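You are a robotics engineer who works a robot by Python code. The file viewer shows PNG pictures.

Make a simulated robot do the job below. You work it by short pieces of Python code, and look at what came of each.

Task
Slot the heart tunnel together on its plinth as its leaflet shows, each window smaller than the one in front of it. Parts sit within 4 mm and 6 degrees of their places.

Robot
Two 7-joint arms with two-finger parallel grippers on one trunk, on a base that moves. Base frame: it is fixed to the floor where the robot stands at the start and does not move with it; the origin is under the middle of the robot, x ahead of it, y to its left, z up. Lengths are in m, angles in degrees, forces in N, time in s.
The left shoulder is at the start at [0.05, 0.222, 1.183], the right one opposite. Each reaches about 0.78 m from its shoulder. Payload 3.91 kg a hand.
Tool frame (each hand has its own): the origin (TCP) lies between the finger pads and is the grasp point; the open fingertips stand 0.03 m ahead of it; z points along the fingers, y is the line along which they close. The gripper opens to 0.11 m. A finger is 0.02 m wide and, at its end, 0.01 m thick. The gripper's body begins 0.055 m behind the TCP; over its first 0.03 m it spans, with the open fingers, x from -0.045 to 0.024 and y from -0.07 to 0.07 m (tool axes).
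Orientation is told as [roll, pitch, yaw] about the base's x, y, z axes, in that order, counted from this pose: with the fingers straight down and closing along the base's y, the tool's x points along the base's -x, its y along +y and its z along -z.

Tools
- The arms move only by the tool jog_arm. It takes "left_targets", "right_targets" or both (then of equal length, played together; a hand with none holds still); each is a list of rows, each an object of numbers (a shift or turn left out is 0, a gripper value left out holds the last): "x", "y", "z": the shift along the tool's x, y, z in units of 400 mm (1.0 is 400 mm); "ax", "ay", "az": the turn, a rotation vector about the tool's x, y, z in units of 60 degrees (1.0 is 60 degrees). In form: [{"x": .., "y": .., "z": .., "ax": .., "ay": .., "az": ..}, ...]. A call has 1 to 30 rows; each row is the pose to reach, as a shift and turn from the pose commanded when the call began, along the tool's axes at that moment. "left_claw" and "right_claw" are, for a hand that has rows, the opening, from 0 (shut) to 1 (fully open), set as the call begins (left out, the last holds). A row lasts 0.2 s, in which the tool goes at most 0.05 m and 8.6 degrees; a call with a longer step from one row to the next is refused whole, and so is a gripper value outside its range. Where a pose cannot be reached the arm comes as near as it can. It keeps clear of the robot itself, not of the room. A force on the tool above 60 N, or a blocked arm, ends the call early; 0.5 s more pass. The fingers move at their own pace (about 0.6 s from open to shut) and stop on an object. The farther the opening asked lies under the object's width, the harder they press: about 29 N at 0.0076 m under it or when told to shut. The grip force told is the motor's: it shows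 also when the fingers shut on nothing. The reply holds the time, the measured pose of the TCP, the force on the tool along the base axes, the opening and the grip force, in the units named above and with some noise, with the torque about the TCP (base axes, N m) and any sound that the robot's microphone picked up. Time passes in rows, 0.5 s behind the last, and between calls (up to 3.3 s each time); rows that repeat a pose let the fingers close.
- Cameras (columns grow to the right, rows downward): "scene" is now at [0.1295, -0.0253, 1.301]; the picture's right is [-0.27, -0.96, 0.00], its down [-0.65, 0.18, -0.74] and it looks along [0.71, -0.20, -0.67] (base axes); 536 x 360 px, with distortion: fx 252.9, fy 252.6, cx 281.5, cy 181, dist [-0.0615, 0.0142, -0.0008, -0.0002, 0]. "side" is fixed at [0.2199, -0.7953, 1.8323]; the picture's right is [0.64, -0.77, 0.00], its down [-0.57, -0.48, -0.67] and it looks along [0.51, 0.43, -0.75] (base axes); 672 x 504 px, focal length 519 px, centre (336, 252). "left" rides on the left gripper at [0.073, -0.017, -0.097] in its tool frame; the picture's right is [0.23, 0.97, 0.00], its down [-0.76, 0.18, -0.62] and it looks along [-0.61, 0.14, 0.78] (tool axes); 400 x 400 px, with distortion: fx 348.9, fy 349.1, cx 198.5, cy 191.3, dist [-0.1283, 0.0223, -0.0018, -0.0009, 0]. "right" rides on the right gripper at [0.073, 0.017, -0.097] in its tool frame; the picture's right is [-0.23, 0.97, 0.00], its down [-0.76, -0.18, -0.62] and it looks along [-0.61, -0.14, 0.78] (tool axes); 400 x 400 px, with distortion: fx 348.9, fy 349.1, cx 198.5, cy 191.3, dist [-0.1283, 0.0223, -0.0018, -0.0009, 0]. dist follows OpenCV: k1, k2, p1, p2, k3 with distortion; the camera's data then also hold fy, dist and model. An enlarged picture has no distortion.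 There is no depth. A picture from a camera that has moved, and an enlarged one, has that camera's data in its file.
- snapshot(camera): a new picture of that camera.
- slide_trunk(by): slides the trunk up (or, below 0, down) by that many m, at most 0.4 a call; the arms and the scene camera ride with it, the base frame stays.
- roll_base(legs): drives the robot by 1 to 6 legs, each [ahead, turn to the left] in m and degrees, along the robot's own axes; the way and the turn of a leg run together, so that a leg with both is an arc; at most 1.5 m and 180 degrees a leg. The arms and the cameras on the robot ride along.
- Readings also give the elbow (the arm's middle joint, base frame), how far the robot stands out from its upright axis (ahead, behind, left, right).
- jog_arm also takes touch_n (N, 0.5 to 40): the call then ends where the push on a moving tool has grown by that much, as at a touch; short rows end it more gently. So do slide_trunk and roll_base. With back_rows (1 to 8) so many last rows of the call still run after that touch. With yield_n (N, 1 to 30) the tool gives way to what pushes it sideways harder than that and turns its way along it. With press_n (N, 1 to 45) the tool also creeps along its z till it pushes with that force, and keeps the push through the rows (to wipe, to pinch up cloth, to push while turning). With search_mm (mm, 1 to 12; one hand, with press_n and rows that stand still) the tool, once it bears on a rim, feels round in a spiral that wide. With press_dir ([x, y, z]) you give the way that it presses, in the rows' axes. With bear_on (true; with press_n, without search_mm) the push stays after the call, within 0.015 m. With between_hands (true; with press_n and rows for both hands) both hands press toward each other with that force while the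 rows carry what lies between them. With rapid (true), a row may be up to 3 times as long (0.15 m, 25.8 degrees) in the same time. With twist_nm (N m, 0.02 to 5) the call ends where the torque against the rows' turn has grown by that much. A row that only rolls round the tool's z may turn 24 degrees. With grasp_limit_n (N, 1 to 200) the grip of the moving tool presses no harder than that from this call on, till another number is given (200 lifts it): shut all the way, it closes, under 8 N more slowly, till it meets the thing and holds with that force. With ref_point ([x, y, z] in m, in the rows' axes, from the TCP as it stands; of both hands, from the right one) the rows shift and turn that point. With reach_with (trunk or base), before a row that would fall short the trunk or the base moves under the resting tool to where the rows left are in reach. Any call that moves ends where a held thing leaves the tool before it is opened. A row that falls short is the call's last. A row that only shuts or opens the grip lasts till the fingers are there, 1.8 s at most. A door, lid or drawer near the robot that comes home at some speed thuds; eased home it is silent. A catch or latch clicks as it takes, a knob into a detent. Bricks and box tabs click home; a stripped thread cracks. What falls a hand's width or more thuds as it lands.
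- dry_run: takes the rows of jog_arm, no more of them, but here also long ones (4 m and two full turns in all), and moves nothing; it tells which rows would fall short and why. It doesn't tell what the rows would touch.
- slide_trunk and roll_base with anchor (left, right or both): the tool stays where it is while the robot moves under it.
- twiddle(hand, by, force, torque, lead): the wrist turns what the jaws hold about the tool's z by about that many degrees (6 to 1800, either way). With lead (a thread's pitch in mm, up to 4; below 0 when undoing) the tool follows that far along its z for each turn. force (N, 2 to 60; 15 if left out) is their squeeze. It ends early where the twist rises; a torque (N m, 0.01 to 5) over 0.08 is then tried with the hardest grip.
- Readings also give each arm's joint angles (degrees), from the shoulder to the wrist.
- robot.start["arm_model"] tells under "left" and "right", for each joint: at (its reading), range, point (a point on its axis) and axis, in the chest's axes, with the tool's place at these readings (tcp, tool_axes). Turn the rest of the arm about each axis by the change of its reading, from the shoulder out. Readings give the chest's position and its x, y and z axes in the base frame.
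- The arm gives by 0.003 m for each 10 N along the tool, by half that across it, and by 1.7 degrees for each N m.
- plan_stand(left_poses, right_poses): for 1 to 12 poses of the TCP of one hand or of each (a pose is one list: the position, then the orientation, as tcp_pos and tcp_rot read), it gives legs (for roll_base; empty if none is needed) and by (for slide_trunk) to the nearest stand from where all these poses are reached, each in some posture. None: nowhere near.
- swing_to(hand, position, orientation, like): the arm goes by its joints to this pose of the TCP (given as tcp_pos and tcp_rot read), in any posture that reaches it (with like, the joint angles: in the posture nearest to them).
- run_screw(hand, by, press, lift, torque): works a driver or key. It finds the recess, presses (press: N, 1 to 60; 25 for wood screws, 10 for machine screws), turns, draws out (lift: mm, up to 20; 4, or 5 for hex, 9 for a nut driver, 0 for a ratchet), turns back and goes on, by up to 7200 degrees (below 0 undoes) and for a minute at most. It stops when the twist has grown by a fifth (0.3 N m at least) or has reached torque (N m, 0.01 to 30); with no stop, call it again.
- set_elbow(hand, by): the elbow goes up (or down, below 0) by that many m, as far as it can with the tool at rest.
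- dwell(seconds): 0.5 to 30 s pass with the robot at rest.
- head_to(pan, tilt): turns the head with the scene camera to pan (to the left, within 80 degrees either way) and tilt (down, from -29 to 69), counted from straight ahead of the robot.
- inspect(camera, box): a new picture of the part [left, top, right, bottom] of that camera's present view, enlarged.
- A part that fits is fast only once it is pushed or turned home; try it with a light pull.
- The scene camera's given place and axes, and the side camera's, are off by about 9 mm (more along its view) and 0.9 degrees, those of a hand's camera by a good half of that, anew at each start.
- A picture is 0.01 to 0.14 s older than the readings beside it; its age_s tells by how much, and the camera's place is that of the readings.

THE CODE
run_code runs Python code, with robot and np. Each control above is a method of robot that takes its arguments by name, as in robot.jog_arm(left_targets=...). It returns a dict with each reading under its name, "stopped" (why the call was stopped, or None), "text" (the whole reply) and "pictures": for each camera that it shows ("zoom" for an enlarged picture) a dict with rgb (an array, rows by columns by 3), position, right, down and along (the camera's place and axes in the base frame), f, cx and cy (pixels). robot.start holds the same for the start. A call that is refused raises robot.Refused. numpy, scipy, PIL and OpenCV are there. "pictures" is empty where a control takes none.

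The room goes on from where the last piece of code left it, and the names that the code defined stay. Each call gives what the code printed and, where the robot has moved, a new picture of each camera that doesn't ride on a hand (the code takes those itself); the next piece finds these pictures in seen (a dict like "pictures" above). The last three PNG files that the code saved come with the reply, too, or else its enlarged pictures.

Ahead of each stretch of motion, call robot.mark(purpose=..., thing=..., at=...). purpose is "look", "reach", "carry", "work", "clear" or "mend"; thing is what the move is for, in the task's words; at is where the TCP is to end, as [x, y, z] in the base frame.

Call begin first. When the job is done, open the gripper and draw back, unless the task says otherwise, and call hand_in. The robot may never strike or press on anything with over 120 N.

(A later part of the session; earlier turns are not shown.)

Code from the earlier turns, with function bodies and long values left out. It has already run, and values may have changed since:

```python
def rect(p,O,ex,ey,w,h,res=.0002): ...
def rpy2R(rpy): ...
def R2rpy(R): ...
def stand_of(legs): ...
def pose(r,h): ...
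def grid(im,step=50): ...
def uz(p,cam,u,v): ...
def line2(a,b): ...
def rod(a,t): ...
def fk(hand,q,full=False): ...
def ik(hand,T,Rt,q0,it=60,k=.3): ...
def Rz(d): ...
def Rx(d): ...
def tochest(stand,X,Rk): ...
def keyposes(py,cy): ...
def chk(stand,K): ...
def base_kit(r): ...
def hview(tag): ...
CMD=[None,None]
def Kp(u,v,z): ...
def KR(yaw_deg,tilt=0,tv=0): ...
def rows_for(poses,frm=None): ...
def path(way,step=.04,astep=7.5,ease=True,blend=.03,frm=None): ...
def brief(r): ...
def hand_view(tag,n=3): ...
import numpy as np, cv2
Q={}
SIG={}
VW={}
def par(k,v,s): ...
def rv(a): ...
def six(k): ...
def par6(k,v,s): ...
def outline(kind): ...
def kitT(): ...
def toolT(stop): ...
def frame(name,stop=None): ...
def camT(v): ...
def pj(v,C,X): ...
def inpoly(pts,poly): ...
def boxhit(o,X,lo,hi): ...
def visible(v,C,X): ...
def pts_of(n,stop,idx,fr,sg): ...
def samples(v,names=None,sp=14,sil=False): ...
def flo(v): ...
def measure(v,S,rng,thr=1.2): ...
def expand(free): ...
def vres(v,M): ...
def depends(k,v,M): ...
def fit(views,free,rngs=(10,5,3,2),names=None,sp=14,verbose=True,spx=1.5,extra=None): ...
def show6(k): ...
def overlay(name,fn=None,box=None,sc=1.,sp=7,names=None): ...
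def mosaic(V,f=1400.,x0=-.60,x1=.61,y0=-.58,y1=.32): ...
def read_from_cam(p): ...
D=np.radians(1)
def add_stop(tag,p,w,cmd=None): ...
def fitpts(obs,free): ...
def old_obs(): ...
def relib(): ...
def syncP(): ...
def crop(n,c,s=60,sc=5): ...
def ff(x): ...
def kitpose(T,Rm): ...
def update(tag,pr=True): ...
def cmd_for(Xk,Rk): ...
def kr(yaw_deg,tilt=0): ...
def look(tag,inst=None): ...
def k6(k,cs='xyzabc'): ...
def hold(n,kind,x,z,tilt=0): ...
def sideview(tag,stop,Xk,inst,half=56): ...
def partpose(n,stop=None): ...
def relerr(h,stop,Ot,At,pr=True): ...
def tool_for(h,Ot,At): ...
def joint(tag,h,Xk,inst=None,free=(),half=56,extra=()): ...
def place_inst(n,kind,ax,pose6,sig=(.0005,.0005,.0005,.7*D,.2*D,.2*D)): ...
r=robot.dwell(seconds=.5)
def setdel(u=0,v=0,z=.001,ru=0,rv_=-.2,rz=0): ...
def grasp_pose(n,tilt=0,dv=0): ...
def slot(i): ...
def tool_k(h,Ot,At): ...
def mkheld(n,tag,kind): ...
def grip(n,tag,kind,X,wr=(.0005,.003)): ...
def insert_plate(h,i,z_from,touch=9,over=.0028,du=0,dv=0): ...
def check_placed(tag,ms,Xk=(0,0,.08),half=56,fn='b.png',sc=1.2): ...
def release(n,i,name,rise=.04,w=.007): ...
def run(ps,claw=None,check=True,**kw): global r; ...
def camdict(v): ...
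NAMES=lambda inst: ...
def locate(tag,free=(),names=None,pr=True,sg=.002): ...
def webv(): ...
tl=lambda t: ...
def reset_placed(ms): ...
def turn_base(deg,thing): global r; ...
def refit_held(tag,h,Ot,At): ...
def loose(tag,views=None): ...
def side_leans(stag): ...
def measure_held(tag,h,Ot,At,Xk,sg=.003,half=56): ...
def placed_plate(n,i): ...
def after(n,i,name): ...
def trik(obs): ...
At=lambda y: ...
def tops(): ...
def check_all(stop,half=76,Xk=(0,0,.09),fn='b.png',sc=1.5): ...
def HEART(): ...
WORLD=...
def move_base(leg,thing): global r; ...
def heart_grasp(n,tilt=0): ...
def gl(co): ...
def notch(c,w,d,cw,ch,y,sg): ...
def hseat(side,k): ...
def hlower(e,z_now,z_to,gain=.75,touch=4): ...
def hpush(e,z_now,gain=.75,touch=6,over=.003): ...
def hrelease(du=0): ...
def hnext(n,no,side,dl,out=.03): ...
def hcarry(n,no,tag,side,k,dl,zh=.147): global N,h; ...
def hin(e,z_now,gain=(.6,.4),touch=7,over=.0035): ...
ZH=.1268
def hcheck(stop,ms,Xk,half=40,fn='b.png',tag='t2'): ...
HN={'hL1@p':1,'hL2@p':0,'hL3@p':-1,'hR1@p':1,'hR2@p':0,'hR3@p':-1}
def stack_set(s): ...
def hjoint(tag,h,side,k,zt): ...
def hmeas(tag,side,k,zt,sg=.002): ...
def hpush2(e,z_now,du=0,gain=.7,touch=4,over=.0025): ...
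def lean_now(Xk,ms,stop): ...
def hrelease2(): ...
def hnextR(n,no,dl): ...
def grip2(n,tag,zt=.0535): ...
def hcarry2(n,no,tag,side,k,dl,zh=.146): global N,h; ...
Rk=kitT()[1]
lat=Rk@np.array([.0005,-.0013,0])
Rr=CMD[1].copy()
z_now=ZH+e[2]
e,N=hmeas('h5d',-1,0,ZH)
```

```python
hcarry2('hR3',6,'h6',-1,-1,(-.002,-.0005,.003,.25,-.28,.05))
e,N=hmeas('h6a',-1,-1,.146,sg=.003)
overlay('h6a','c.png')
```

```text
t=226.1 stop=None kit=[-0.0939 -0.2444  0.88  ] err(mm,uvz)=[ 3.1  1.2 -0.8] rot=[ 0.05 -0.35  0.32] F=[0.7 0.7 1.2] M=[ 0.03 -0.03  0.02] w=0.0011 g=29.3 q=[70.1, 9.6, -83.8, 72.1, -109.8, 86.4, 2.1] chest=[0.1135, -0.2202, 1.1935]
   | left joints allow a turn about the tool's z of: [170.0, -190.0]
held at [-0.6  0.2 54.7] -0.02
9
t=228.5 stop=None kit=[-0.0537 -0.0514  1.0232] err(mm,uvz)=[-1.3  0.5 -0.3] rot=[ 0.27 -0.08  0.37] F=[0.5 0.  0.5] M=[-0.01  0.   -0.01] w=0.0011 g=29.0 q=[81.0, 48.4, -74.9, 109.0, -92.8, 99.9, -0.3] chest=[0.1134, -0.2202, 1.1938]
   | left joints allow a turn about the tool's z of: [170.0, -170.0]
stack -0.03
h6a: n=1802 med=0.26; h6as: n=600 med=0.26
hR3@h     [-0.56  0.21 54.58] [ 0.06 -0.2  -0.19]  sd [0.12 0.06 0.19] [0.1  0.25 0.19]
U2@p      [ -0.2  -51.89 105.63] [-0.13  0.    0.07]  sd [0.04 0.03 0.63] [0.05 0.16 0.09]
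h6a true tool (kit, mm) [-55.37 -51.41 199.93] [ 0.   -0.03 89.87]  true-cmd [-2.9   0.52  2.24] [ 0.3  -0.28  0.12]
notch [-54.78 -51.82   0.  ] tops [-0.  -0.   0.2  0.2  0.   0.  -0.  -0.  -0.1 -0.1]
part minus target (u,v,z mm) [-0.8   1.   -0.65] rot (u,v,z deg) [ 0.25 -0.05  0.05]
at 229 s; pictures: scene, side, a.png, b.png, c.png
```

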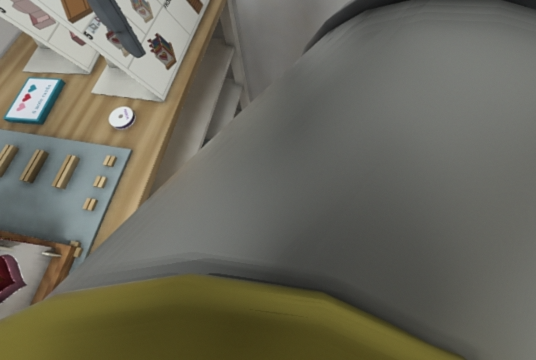

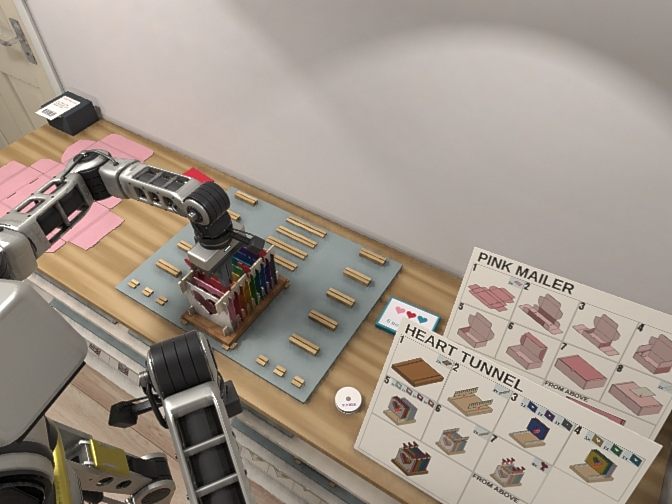

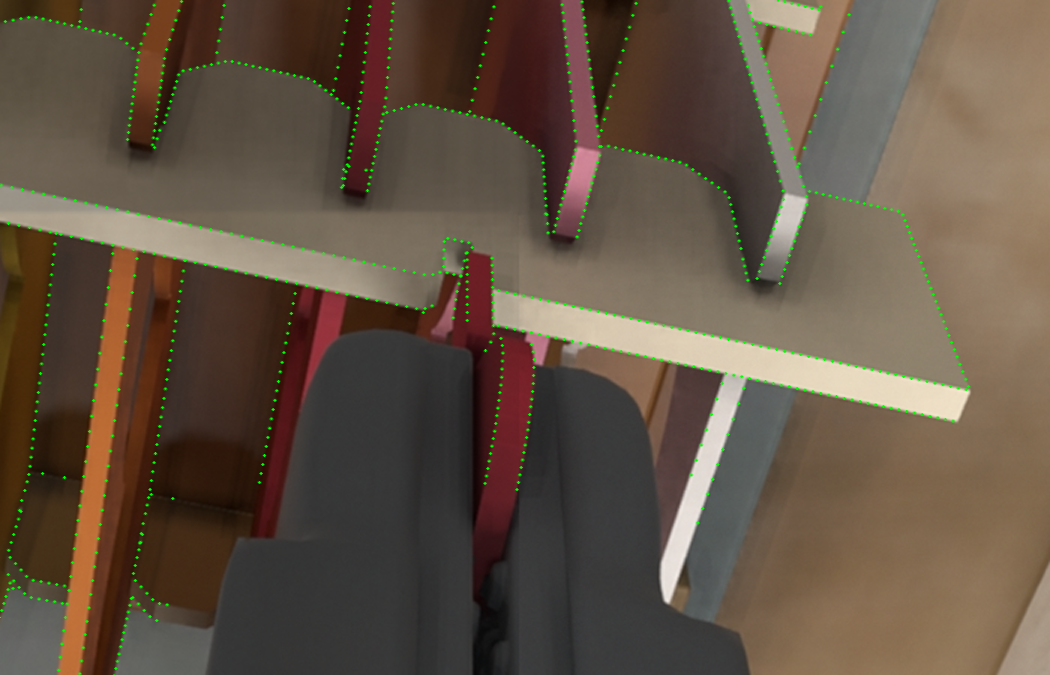

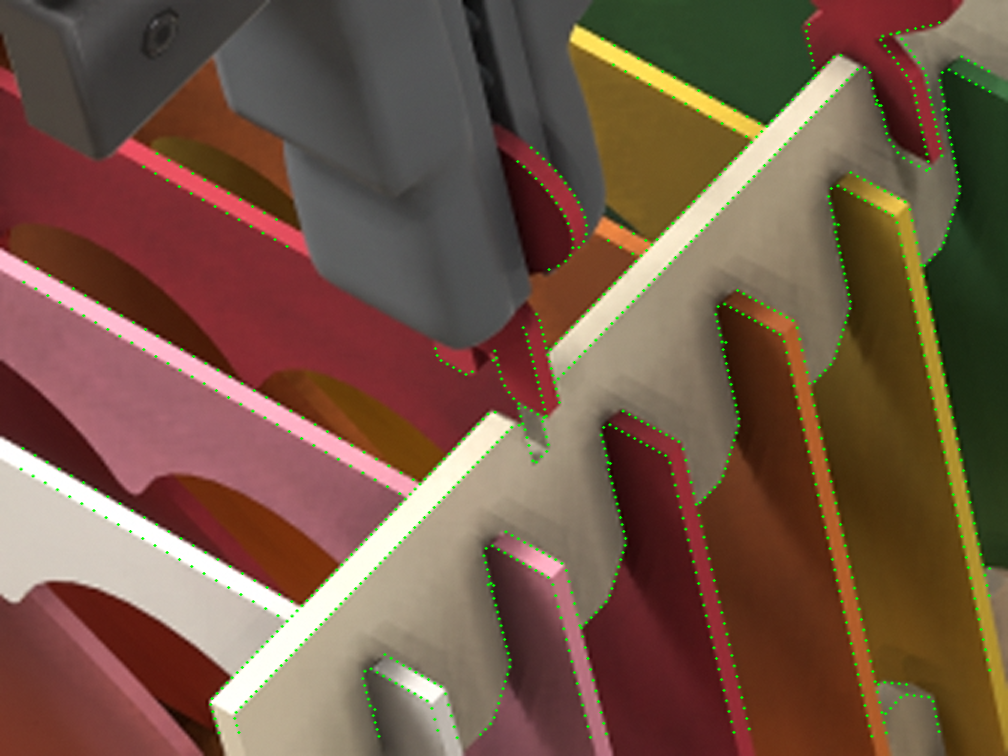

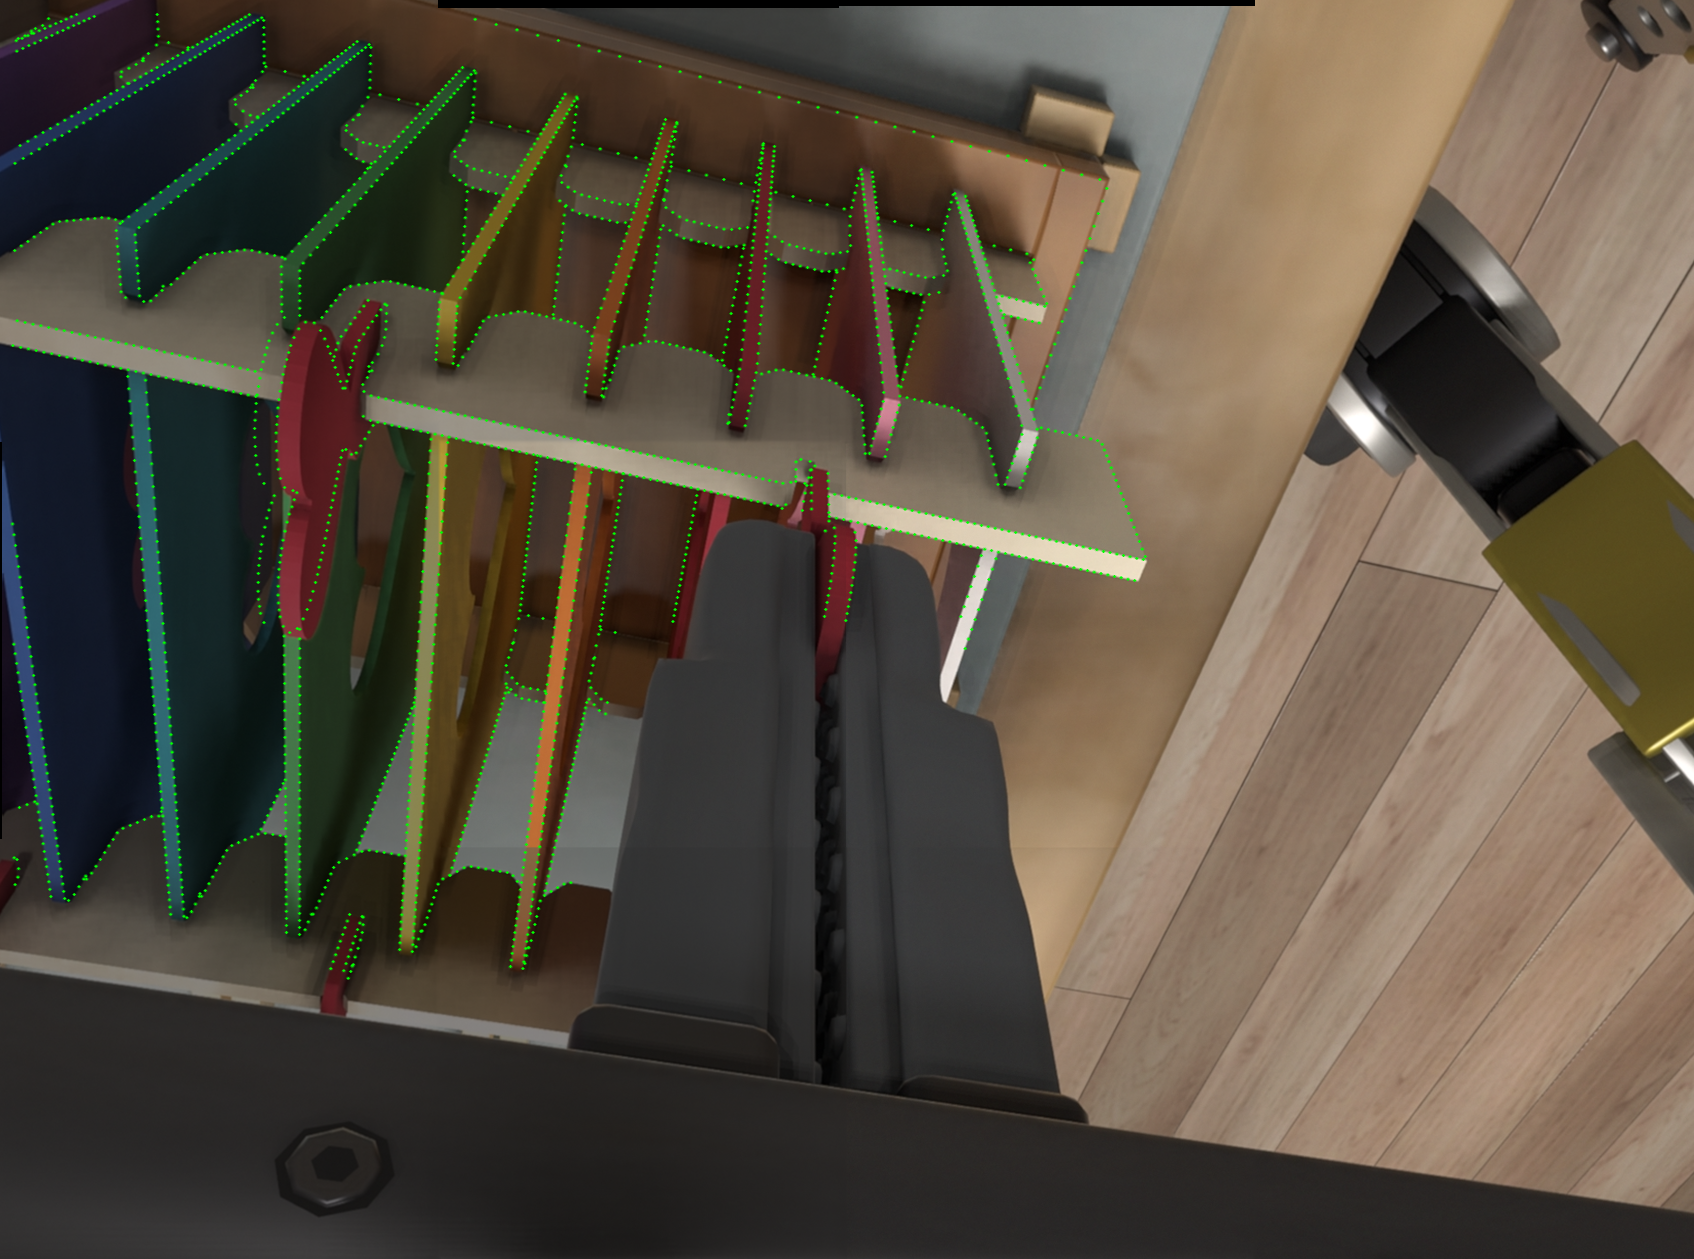

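```python
hlower(e,.146+e[2],.138,gain=.8,touch=3)
e,N=hmeas('h6b',-1,-1,.138)
```

```text
t=229.5 stop=None kit=[-0.0543 -0.0517  1.0163] err(mm,uvz)=[-2.5  1.   0.1] rot=[ 0.27 -0.08  0.37] F=[ 0.7  1.1 -0.4] M=[ 0.03  0.03 -0.01] w=0.0011 g=28.6 q=[80.2, 48.2, -75.3, 108.9, -93.7, 99.0, -0.4] chest=[0.1134, -0.2202, 1.1938]
   | left joints allow a turn about the tool's z of: [170.0, -170.0]
stack -0.22
h6b: n=1770 med=0.25; h6bs: n=565 med=0.23
hR3@h     [-0.6   0.2  54.59] [ 0.07 -0.27 -0.19]  sd [0.12 0.05 0.2 ] [0.1  0.24 0.19]
U2@p      [ -0.4  -51.88 105.63] [-0.13  0.    0.07]  sd [0.04 0.03 0.63] [0.05 0.16 0.09]
h6b true tool (kit, mm) [-55.06 -52.89 192.4 ] [ 0.   -0.01 89.86]  true-cmd [-3.23 -0.16  2.06] [ 0.28 -0.28  0.11]
notch [-54.98 -51.81   0.  ] tops [-0.2 -0.3  0.1  0.1 -0.1 -0.1 -0.2 -0.3 -0.3 -0.3]
part minus target (u,v,z mm) [-0.28 -0.48 -0.19] rot (u,v,z deg) [ 0.29 -0.07  0.04]
at 229 s; pictures: scene, side, a.png, b.png
```

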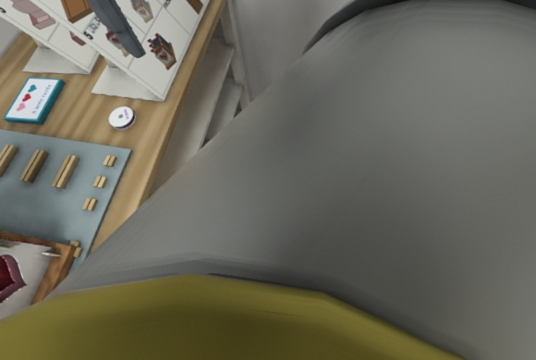

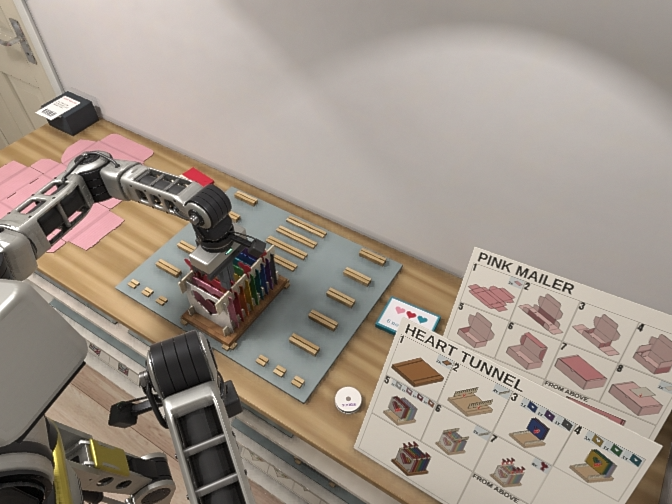

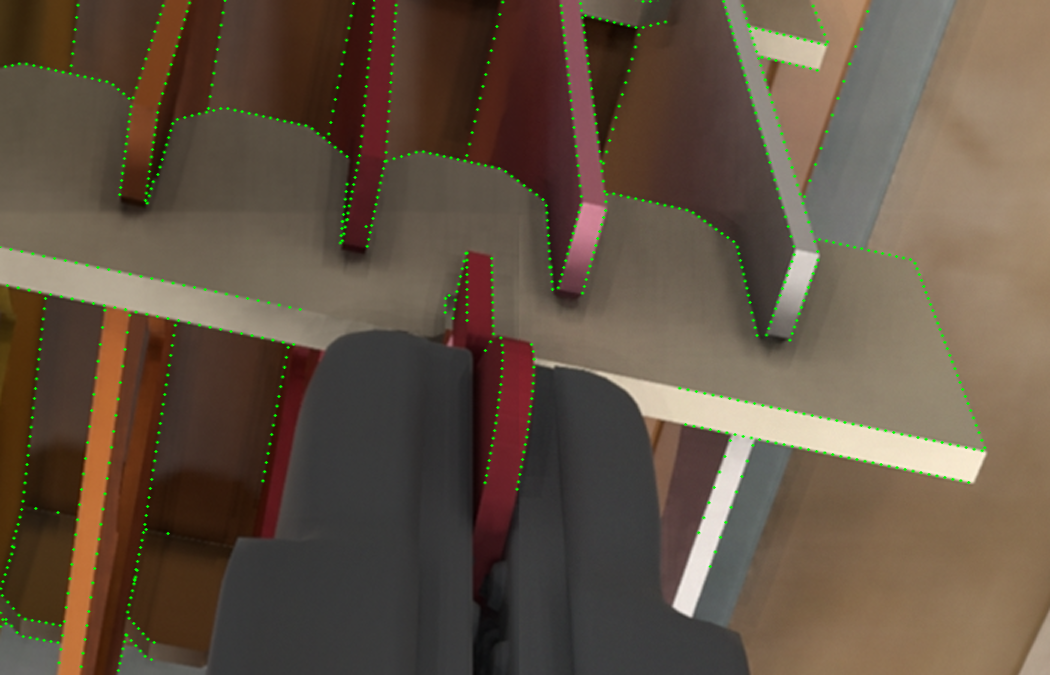

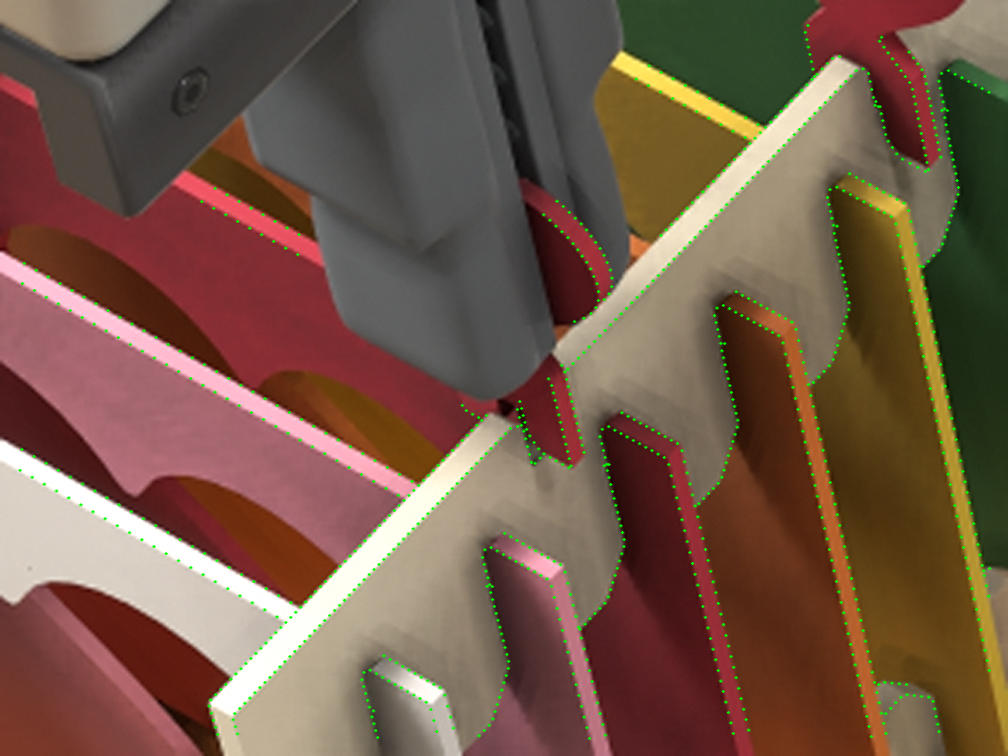

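```python
hpush2(np.array([-.0005,0,0]),.138+e[2],du=0,gain=.7,touch=4.5)
e,N=hmeas('h6c',-1,-1,ZH)
overlay('h6c','c.png',sc=.7)
```

```text
t=231.4 stop=stopped in row 6 (left hand): the force on the tool changed by as much as was asked; the commanded pose now lies on the row's line, as far along as the tool got kit=[-0.0514 -0.0523  1.0051] err(mm,uvz)=[0.  0.4 0.1] rot=[ 0.27 -0.08  0.37] F=[ 0.1 -0.2  1.1] M=[0.01 0.01 0.  ] w=0.0011 g=28.5 q=[79.1, 48.2, -75.9, 108.5, -94.8, 97.9, -0.8] chest=[0.1134, -0.2202, 1.1938]
   | left joints allow a turn about the tool's z of: [170.0, -170.0] / stopped in row 6 (left hand): the force on the tool changed by as much as was asked; the commanded pose now lies on the row's line, as far along as the tool got
stack 1.24
h6c: n=1696 med=0.34; h6cs: n=489 med=0.32
hR3@h     [-0.62  0.2  54.83] [ 0.11 -0.16 -0.18]  sd [0.13 0.06 0.22] [0.1  0.27 0.19]
U2@p      [  0.74 -52.34 105.63] [0.01 0.   0.07]  sd [0.04 0.05 0.63] [0.08 0.16 0.09]
h6c true tool (kit, mm) [-53.43 -53.45 182.31] [ 0.06 -0.02 89.78]  true-cmd [-1.95 -0.73  3.18] [ 0.29 -0.22  0.03]
notch [-53.84 -52.35   0.  ] tops [1.2 1.1 1.3 1.3 1.1 1.1 1.  0.9 0.9 0.8]
part minus target (u,v,z mm) [ 0.15 -0.47  0.68] rot (u,v,z deg) [ 0.2  -0.05 -0.04]
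at 231 s; pictures: scene, side, a.png, b.png, c.png
```

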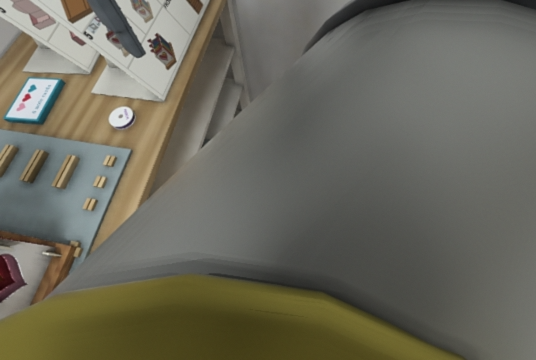

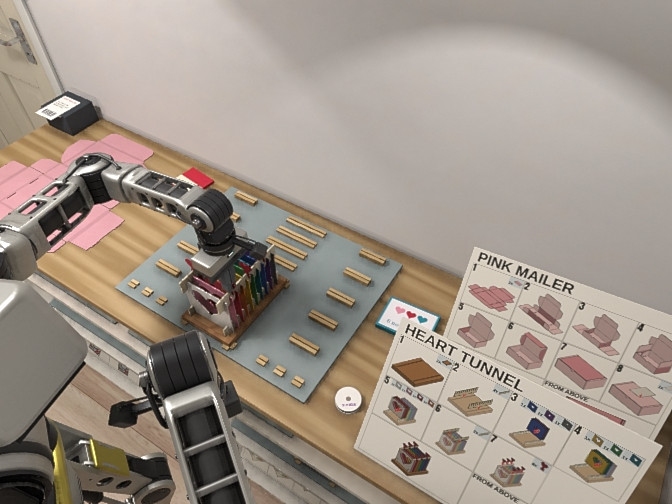

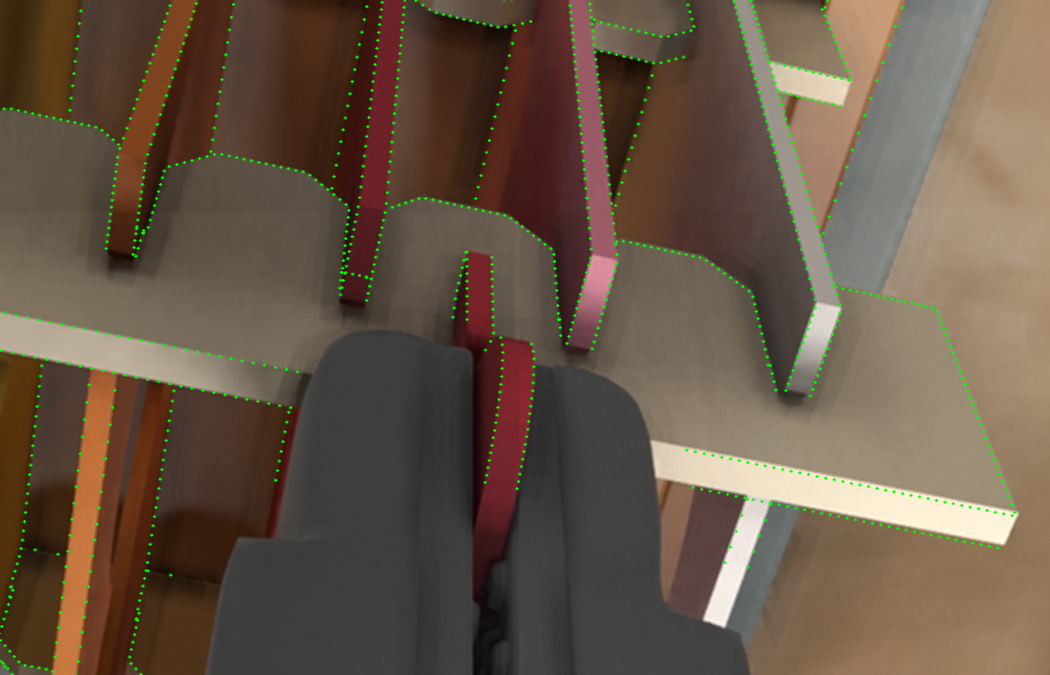

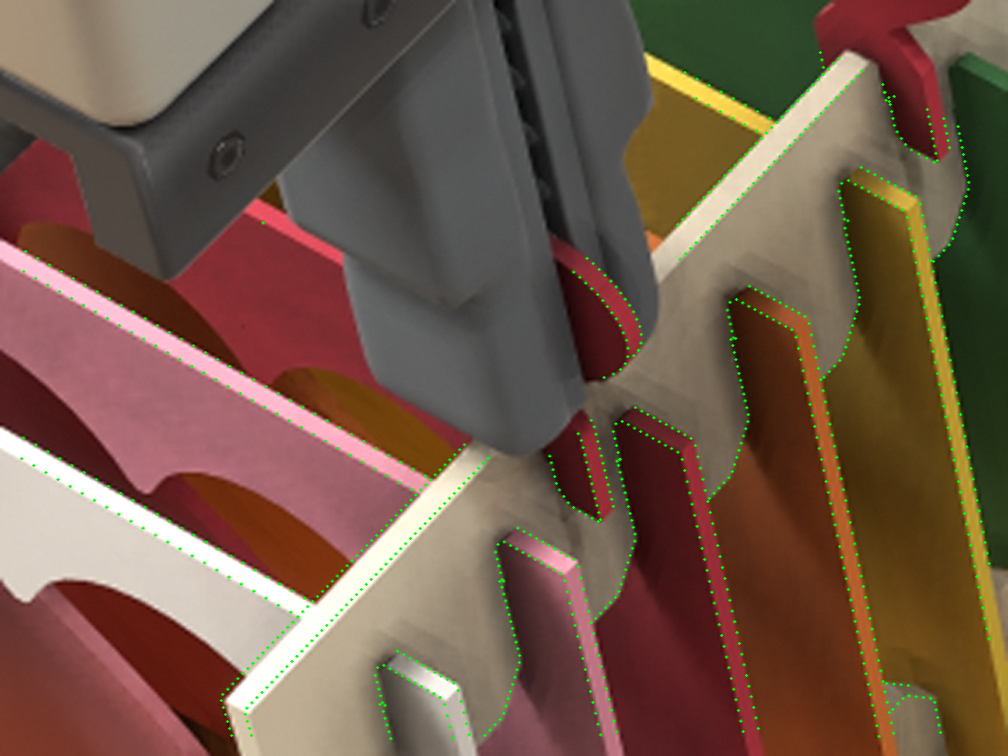

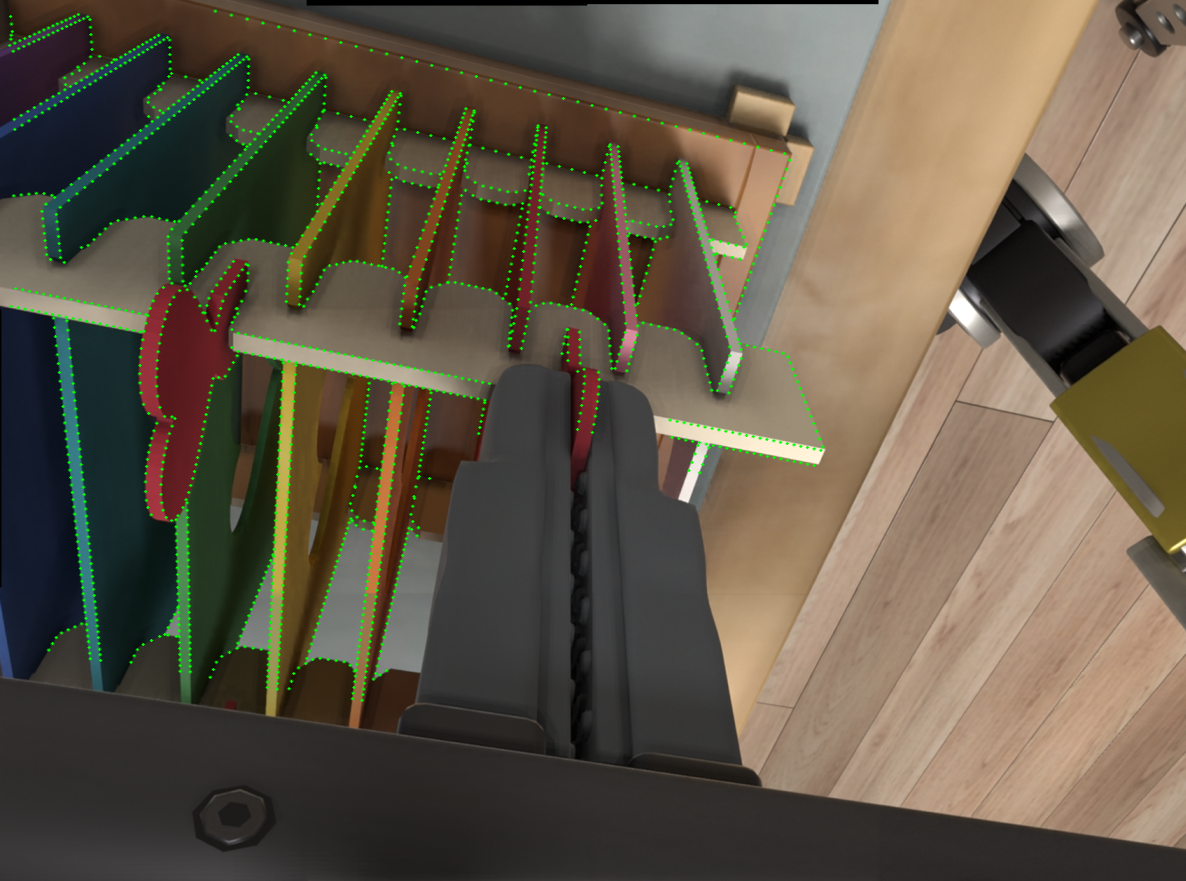

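```python
place_inst('hR3','heart','cross',[-3*Q['p'],-.0519,ZH,0,0,0],sig=(.001,.0005,.001,.7*D,.7*D,.5*D))
hrelease2()
setdel(-.0012,.0012,.0028,.2,-.1,.25)
up=(CMD[0]+[0,0,.045],CMD[1].copy()); g=cmd_for([0,.052,.222],kr(90))
robot.mark(purpose='mend',thing='leaning small red heart 2',at=[float(a) for a in g[0]-[0,0,.04]])
run(path([up,(g[0]+[0,0,.004],g[1]),g],step=.03,blend=.02))
stack_set(0); Q['U2@p.y']=-.0519
look('m1'); locate('m1',sg=.003)
overlay('m1','a.png')
hcheck('m1',list(HN),(0,0,.14),half=56)
```

```text
t=231.9 stop=None kit=[-0.0515 -0.0524  1.0051] err(mm,uvz)=[0.  0.3 0.1] rot=[ 0.27 -0.08  0.37] F=[ 1.  -0.8 -0.3] M=[-0.01 -0.01  0.02] w=0.0237 g=0.1 q=[79.1, 48.2, -75.9, 108.5, -94.8, 98.0, -0.8] chest=[0.1134, -0.2202, 1.1938]
   | left joints allow a turn about the tool's z of: [170.0, -170.0]
t=233.7 stop=None kit=[0.0009 0.0536 1.0447] err(mm,uvz)=[-0.3  2.8 -0.3] rot=[0.2  0.1  0.37] F=[0.4 0.1 0.3] M=[0.   0.01 0.01] w=0.0237 g=0.1 q=[80.7, 65.2, -70.6, 106.7, -90.4, 101.7, -19.0] chest=[0.1135, -0.2202, 1.1938]
   | left joints allow a turn about the tool's z of: [150.0, -190.0]
m1: n=1491 med=0.37
score 0.92
em1       [-0.49  0.47  0.81] [ 0.14 -0.31 -0.35]  sd [0.09 0.23 0.13] [0.06 0.03 0.02]
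m1 true tool (kit, mm) [  0.91  53.47 221.39] [ 0.02 -0.11 89.64]  true-cmd [-0.29  2.67  2.19] [ 0.31 -0.08 -0.11]
hL1@p     [ 54.32  51.52 126.96] [-0.58  0.2  -0.07]  sd [0.56 0.68 0.98] [1.13 0.68 0.61]
hL2@p     [  0.32  51.01 127.1 ] [-6.34 -0.09  0.  ]  sd [0.52 0.71 1.03] [1.31 0.66 0.67]
hL3@p     [-54.67  51.02 126.76] [-0.45  0.18  0.02]  sd [0.49 0.72 1.03] [1.27 0.6  0.57]
hR1@p     [ 54.34 -51.36 127.1 ] [-0.62  0.23  0.23]  sd [0.6  0.62 1.05] [1.1  0.77 0.65]
hR2@p     [  0.11 -52.08 126.72] [-0.65  0.5   0.22]  sd [0.56 0.64 1.05] [1.12 0.67 0.64]
hR3@p     [-54.2  -52.21 126.82] [-0.03  0.01 -0.03]  sd [0.52 0.66 1.09] [1.13 0.62 0.58]
at 234 s; pictures: scene, side, a.png, b.png
```

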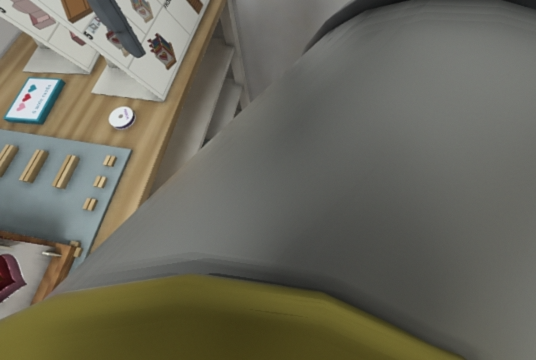

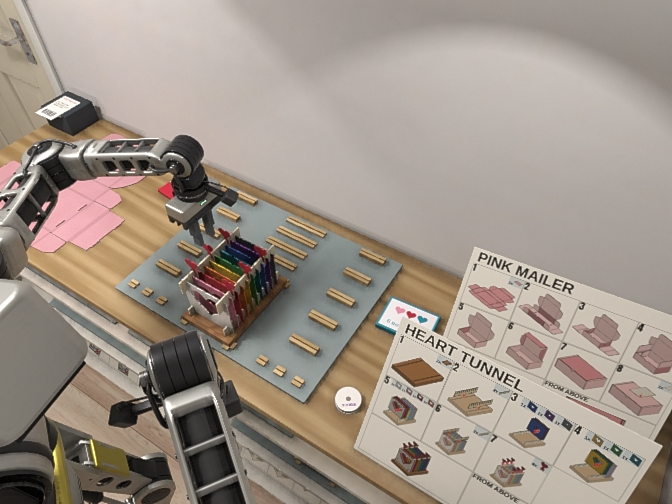

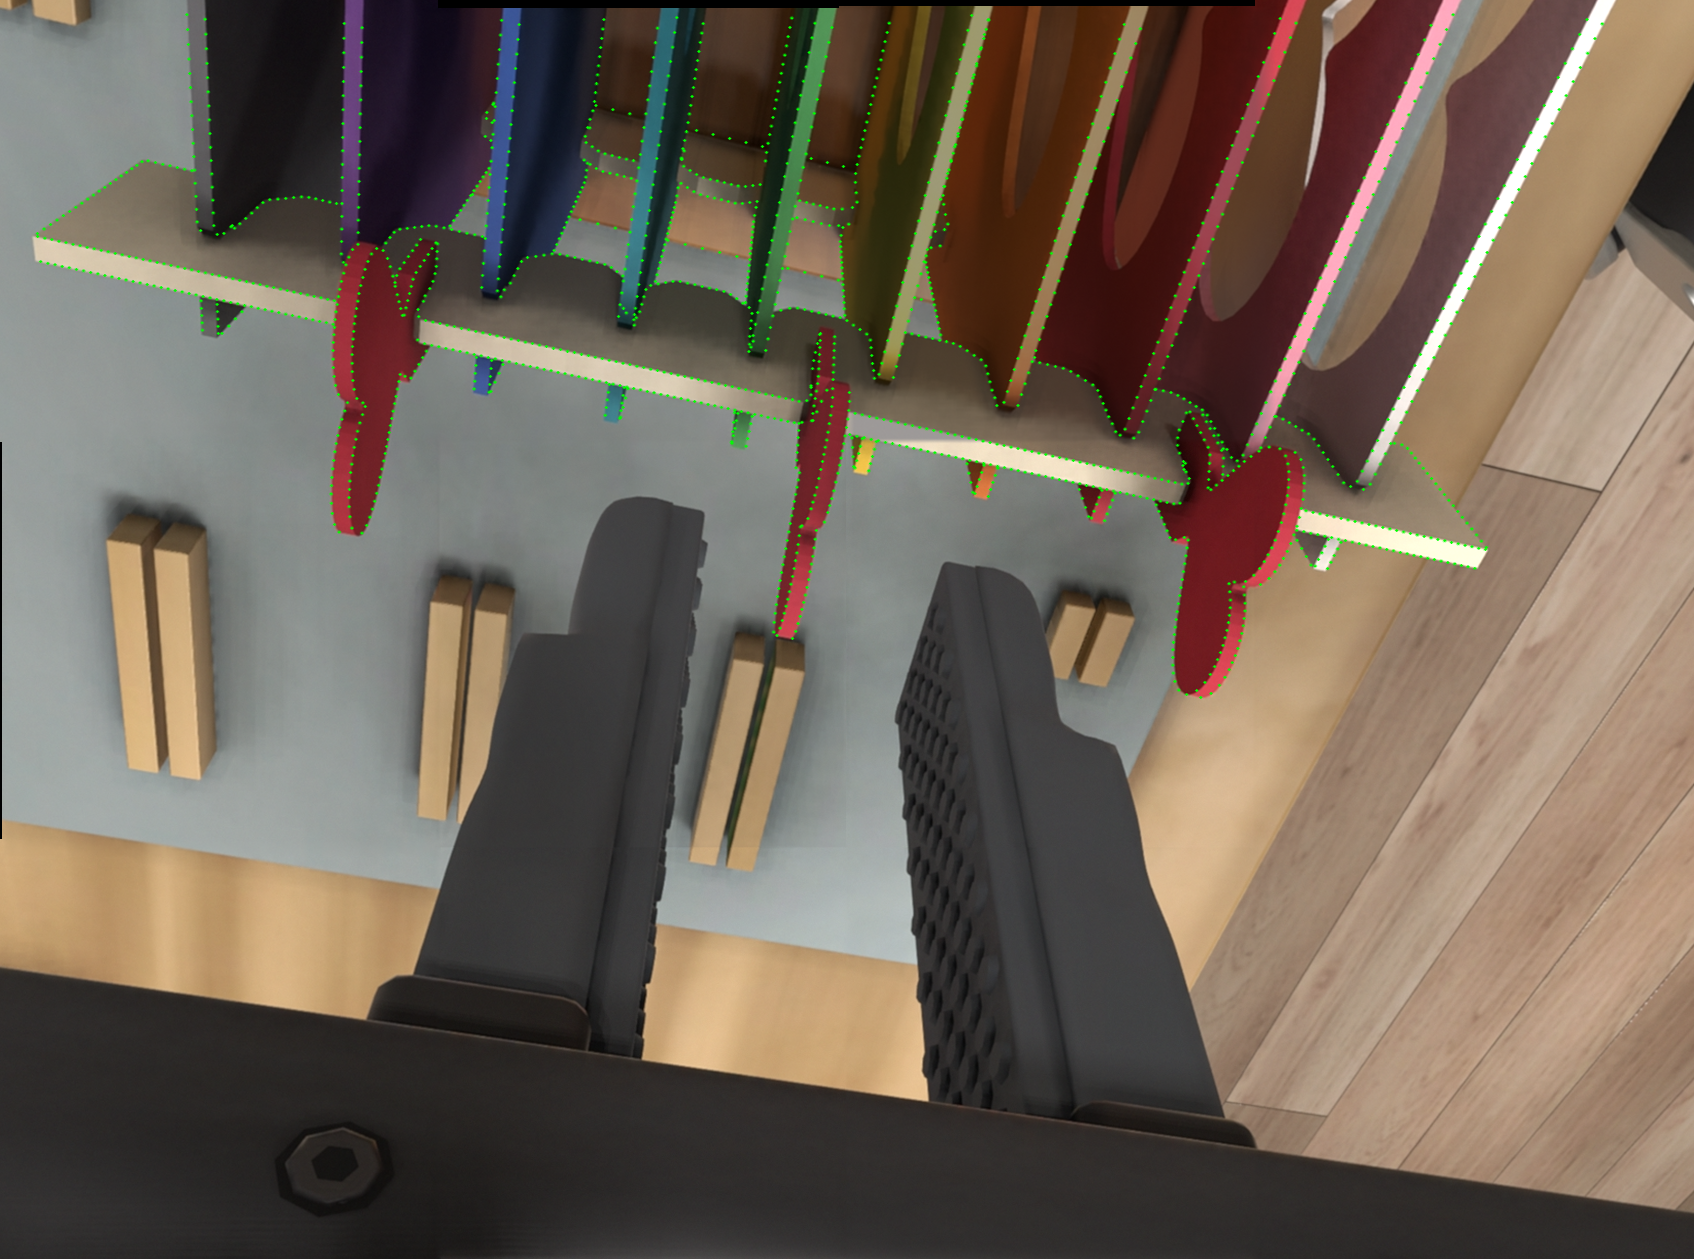

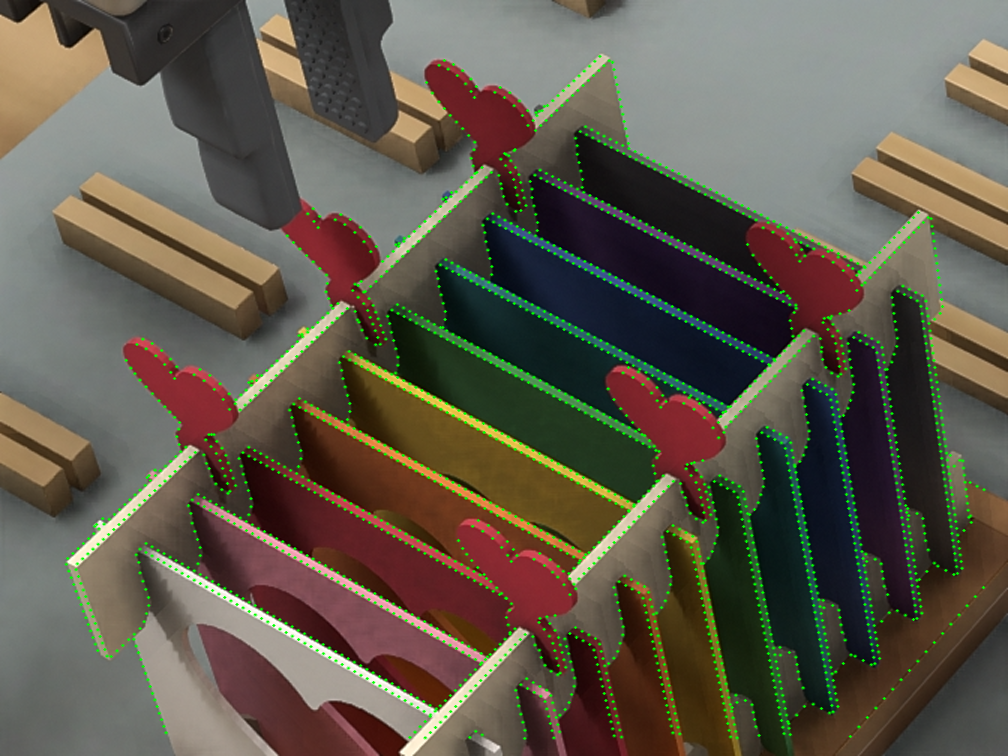

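```python
Rr=kr(90); X=np.array([.0105,.0875,.184]); g=cmd_for(X,Rr)
ps=path([cmd_for(X+[0,.001,.028],Rr),g],step=.025,blend=.012)
robot.mark(purpose='mend',thing='leaning small red heart 2',at=[float(a) for a in cmd_for(X-[0,.009,0],Rr)[0]])
run(ps,claw=.012)
look('m2'); locate('m2',sg=.002)
m='hL2@p'; sideview('m2s','m2',(0,.06,.155),WORLD,24)
fit(['m2','m2s'],[m],rngs=(4,3,2),names=[m],sp=6); show6(m)
overlay('m2','a.png',box=[300,50,1300,800],sc=1.2); overlay('m2s','b.png',sc=1.5)
T,Rm=kitpose(*toolT('m2')); print('side face v',(T+Rm@np.array([.01,.0105,.022]))*1000)
```

```text
t=235.2 stop=None kit=[0.0106 0.0874 1.007 ] err(mm,uvz)=[-0.2  2.6 -0.6] rot=[0.4  0.22 0.41] F=[ 0.6 -0.3  1.1] M=[-0.   -0.01  0.  ] w=0.012 g=0.0 q=[75.4, 71.1, -71.9, 107.4, -93.0, 95.5, -24.1] chest=[0.1135, -0.2203, 1.1938]
   | left joints allow a turn about the tool's z of: [140.0, -190.0]
m2: n=1119 med=0.32
score 0.91
em2       [0.79 0.1  0.58] [-0.09 -0.28 -0.36]  sd [0.06 0.17 0.14] [0.07 0.04 0.01]
m2 true tool (kit, mm) [  9.15  87.71 182.67] [-0.    0.09 90.13]  true-cmd [-1.64  2.88  0.86] [ 0.22 -0.08  0.02]
m2: n=221 med=0.22; m2s: n=142 med=0.32
hL2@p     [  0.26  50.78 127.27] [-6.61 -0.16  0.13]  sd [0.03 0.07 0.05] [0.13 0.05 0.06]
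side face v [ -1.3245  77.6484 160.6843]
at 235 s; pictures: scene, side, a.png, b.png
```

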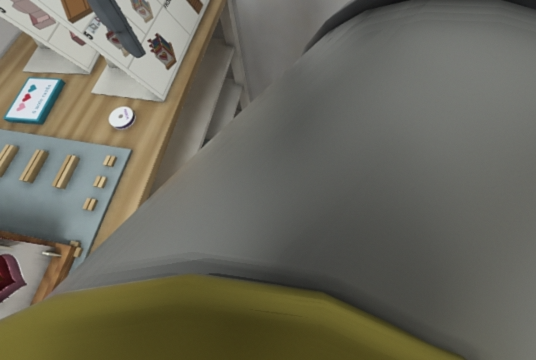

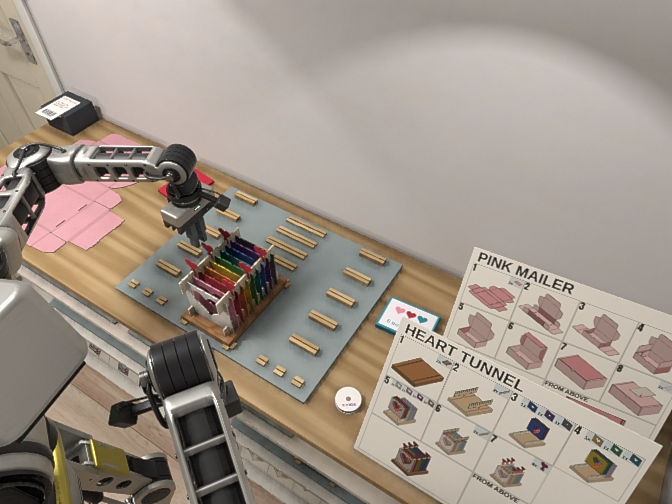

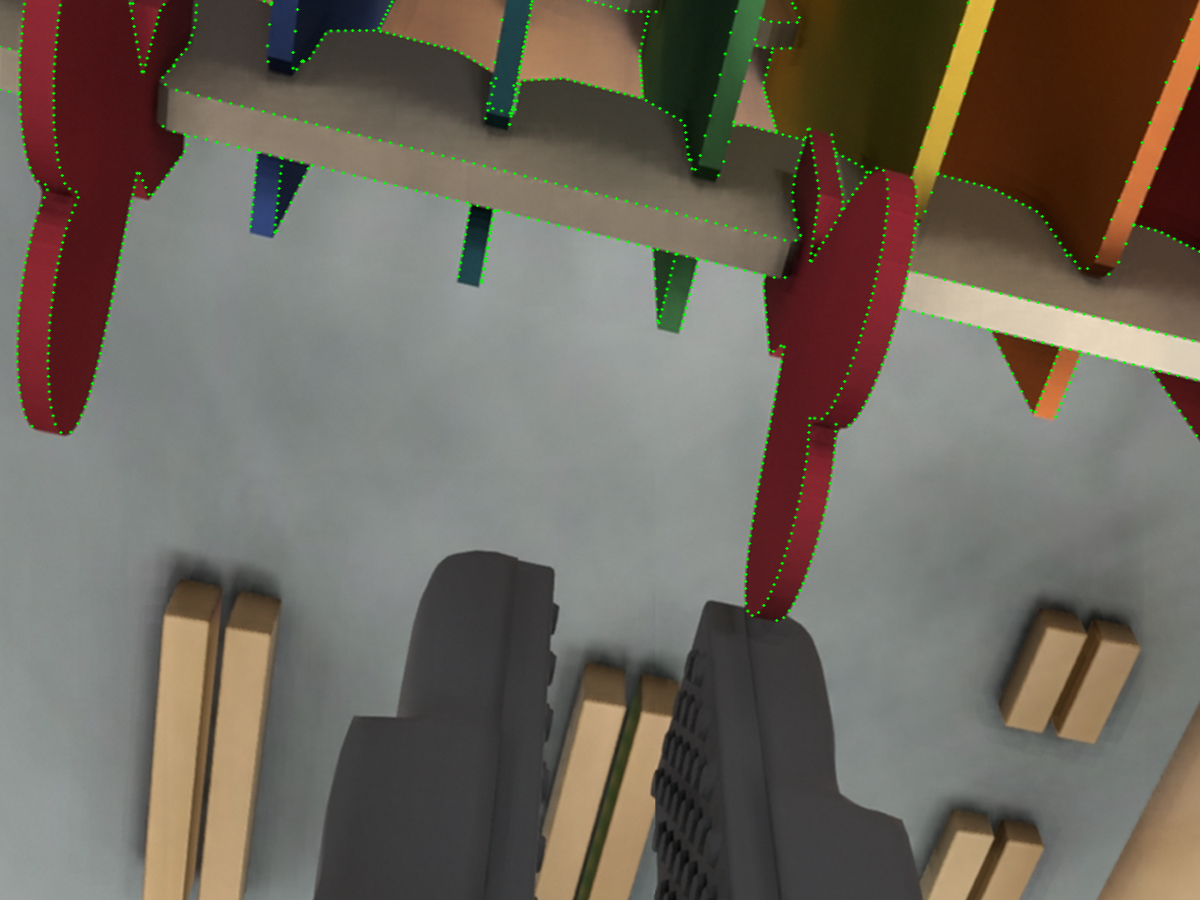

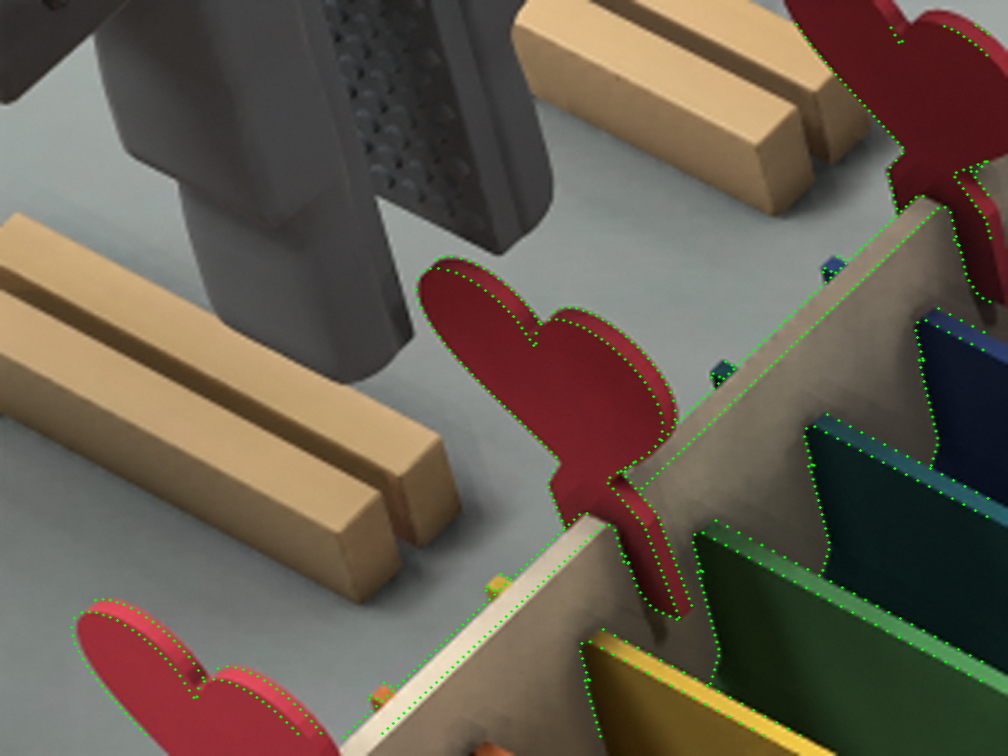

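```python
from scipy.optimize import least_squares
K_,RK_=kitT()
def tri(uvh,uvs):
    f_=lambda x:np.r_[pj(VW['m2'],camT(VW['m2']),(K_+RK_@x)[None])[0]-uvh,(pj(VW['m2s'],camT(VW['m2s']),(K_+RK_@x)[None])[0]-uvs)]
    s_=least_squares(f_,[0,.077,.153]); return s_.x,s_.fun
for uvh,uvs in(((888.3,551.7),(412/1.5,335/1.5)),((760.8,525),(501/1.5,254/1.5))):
    x_,res_=tri(np.array(uvh),np.array(uvs)); print((x_*1000).round(2),res_.round(1),'tool',(Rm.T@(x_-T)*1000).round(2))
hp=HEART(); a_=Q['hL2@p.a']; print('extreme v leaning',(Q['hL2@p.y']+hp[:,0]*np.cos(a_)-hp[:,1]*np.sin(a_)).max(),'upright',.0512+hp[:,0].max())
```

```text
[  2.07  78.88 150.15] [-0.1 -0.7 -0.9 -0.5] tool [ 8.76  7.1  32.53]
[ 15.88  78.77 150.38] [-0.2 -1.  -1.4 -0.6] tool [ 8.9  -6.71 32.3 ]
extreme v leaning 0.07215797155209908 upright 0.06847346250763267
at 235 s; pictures: none, as the robot has not moved
```

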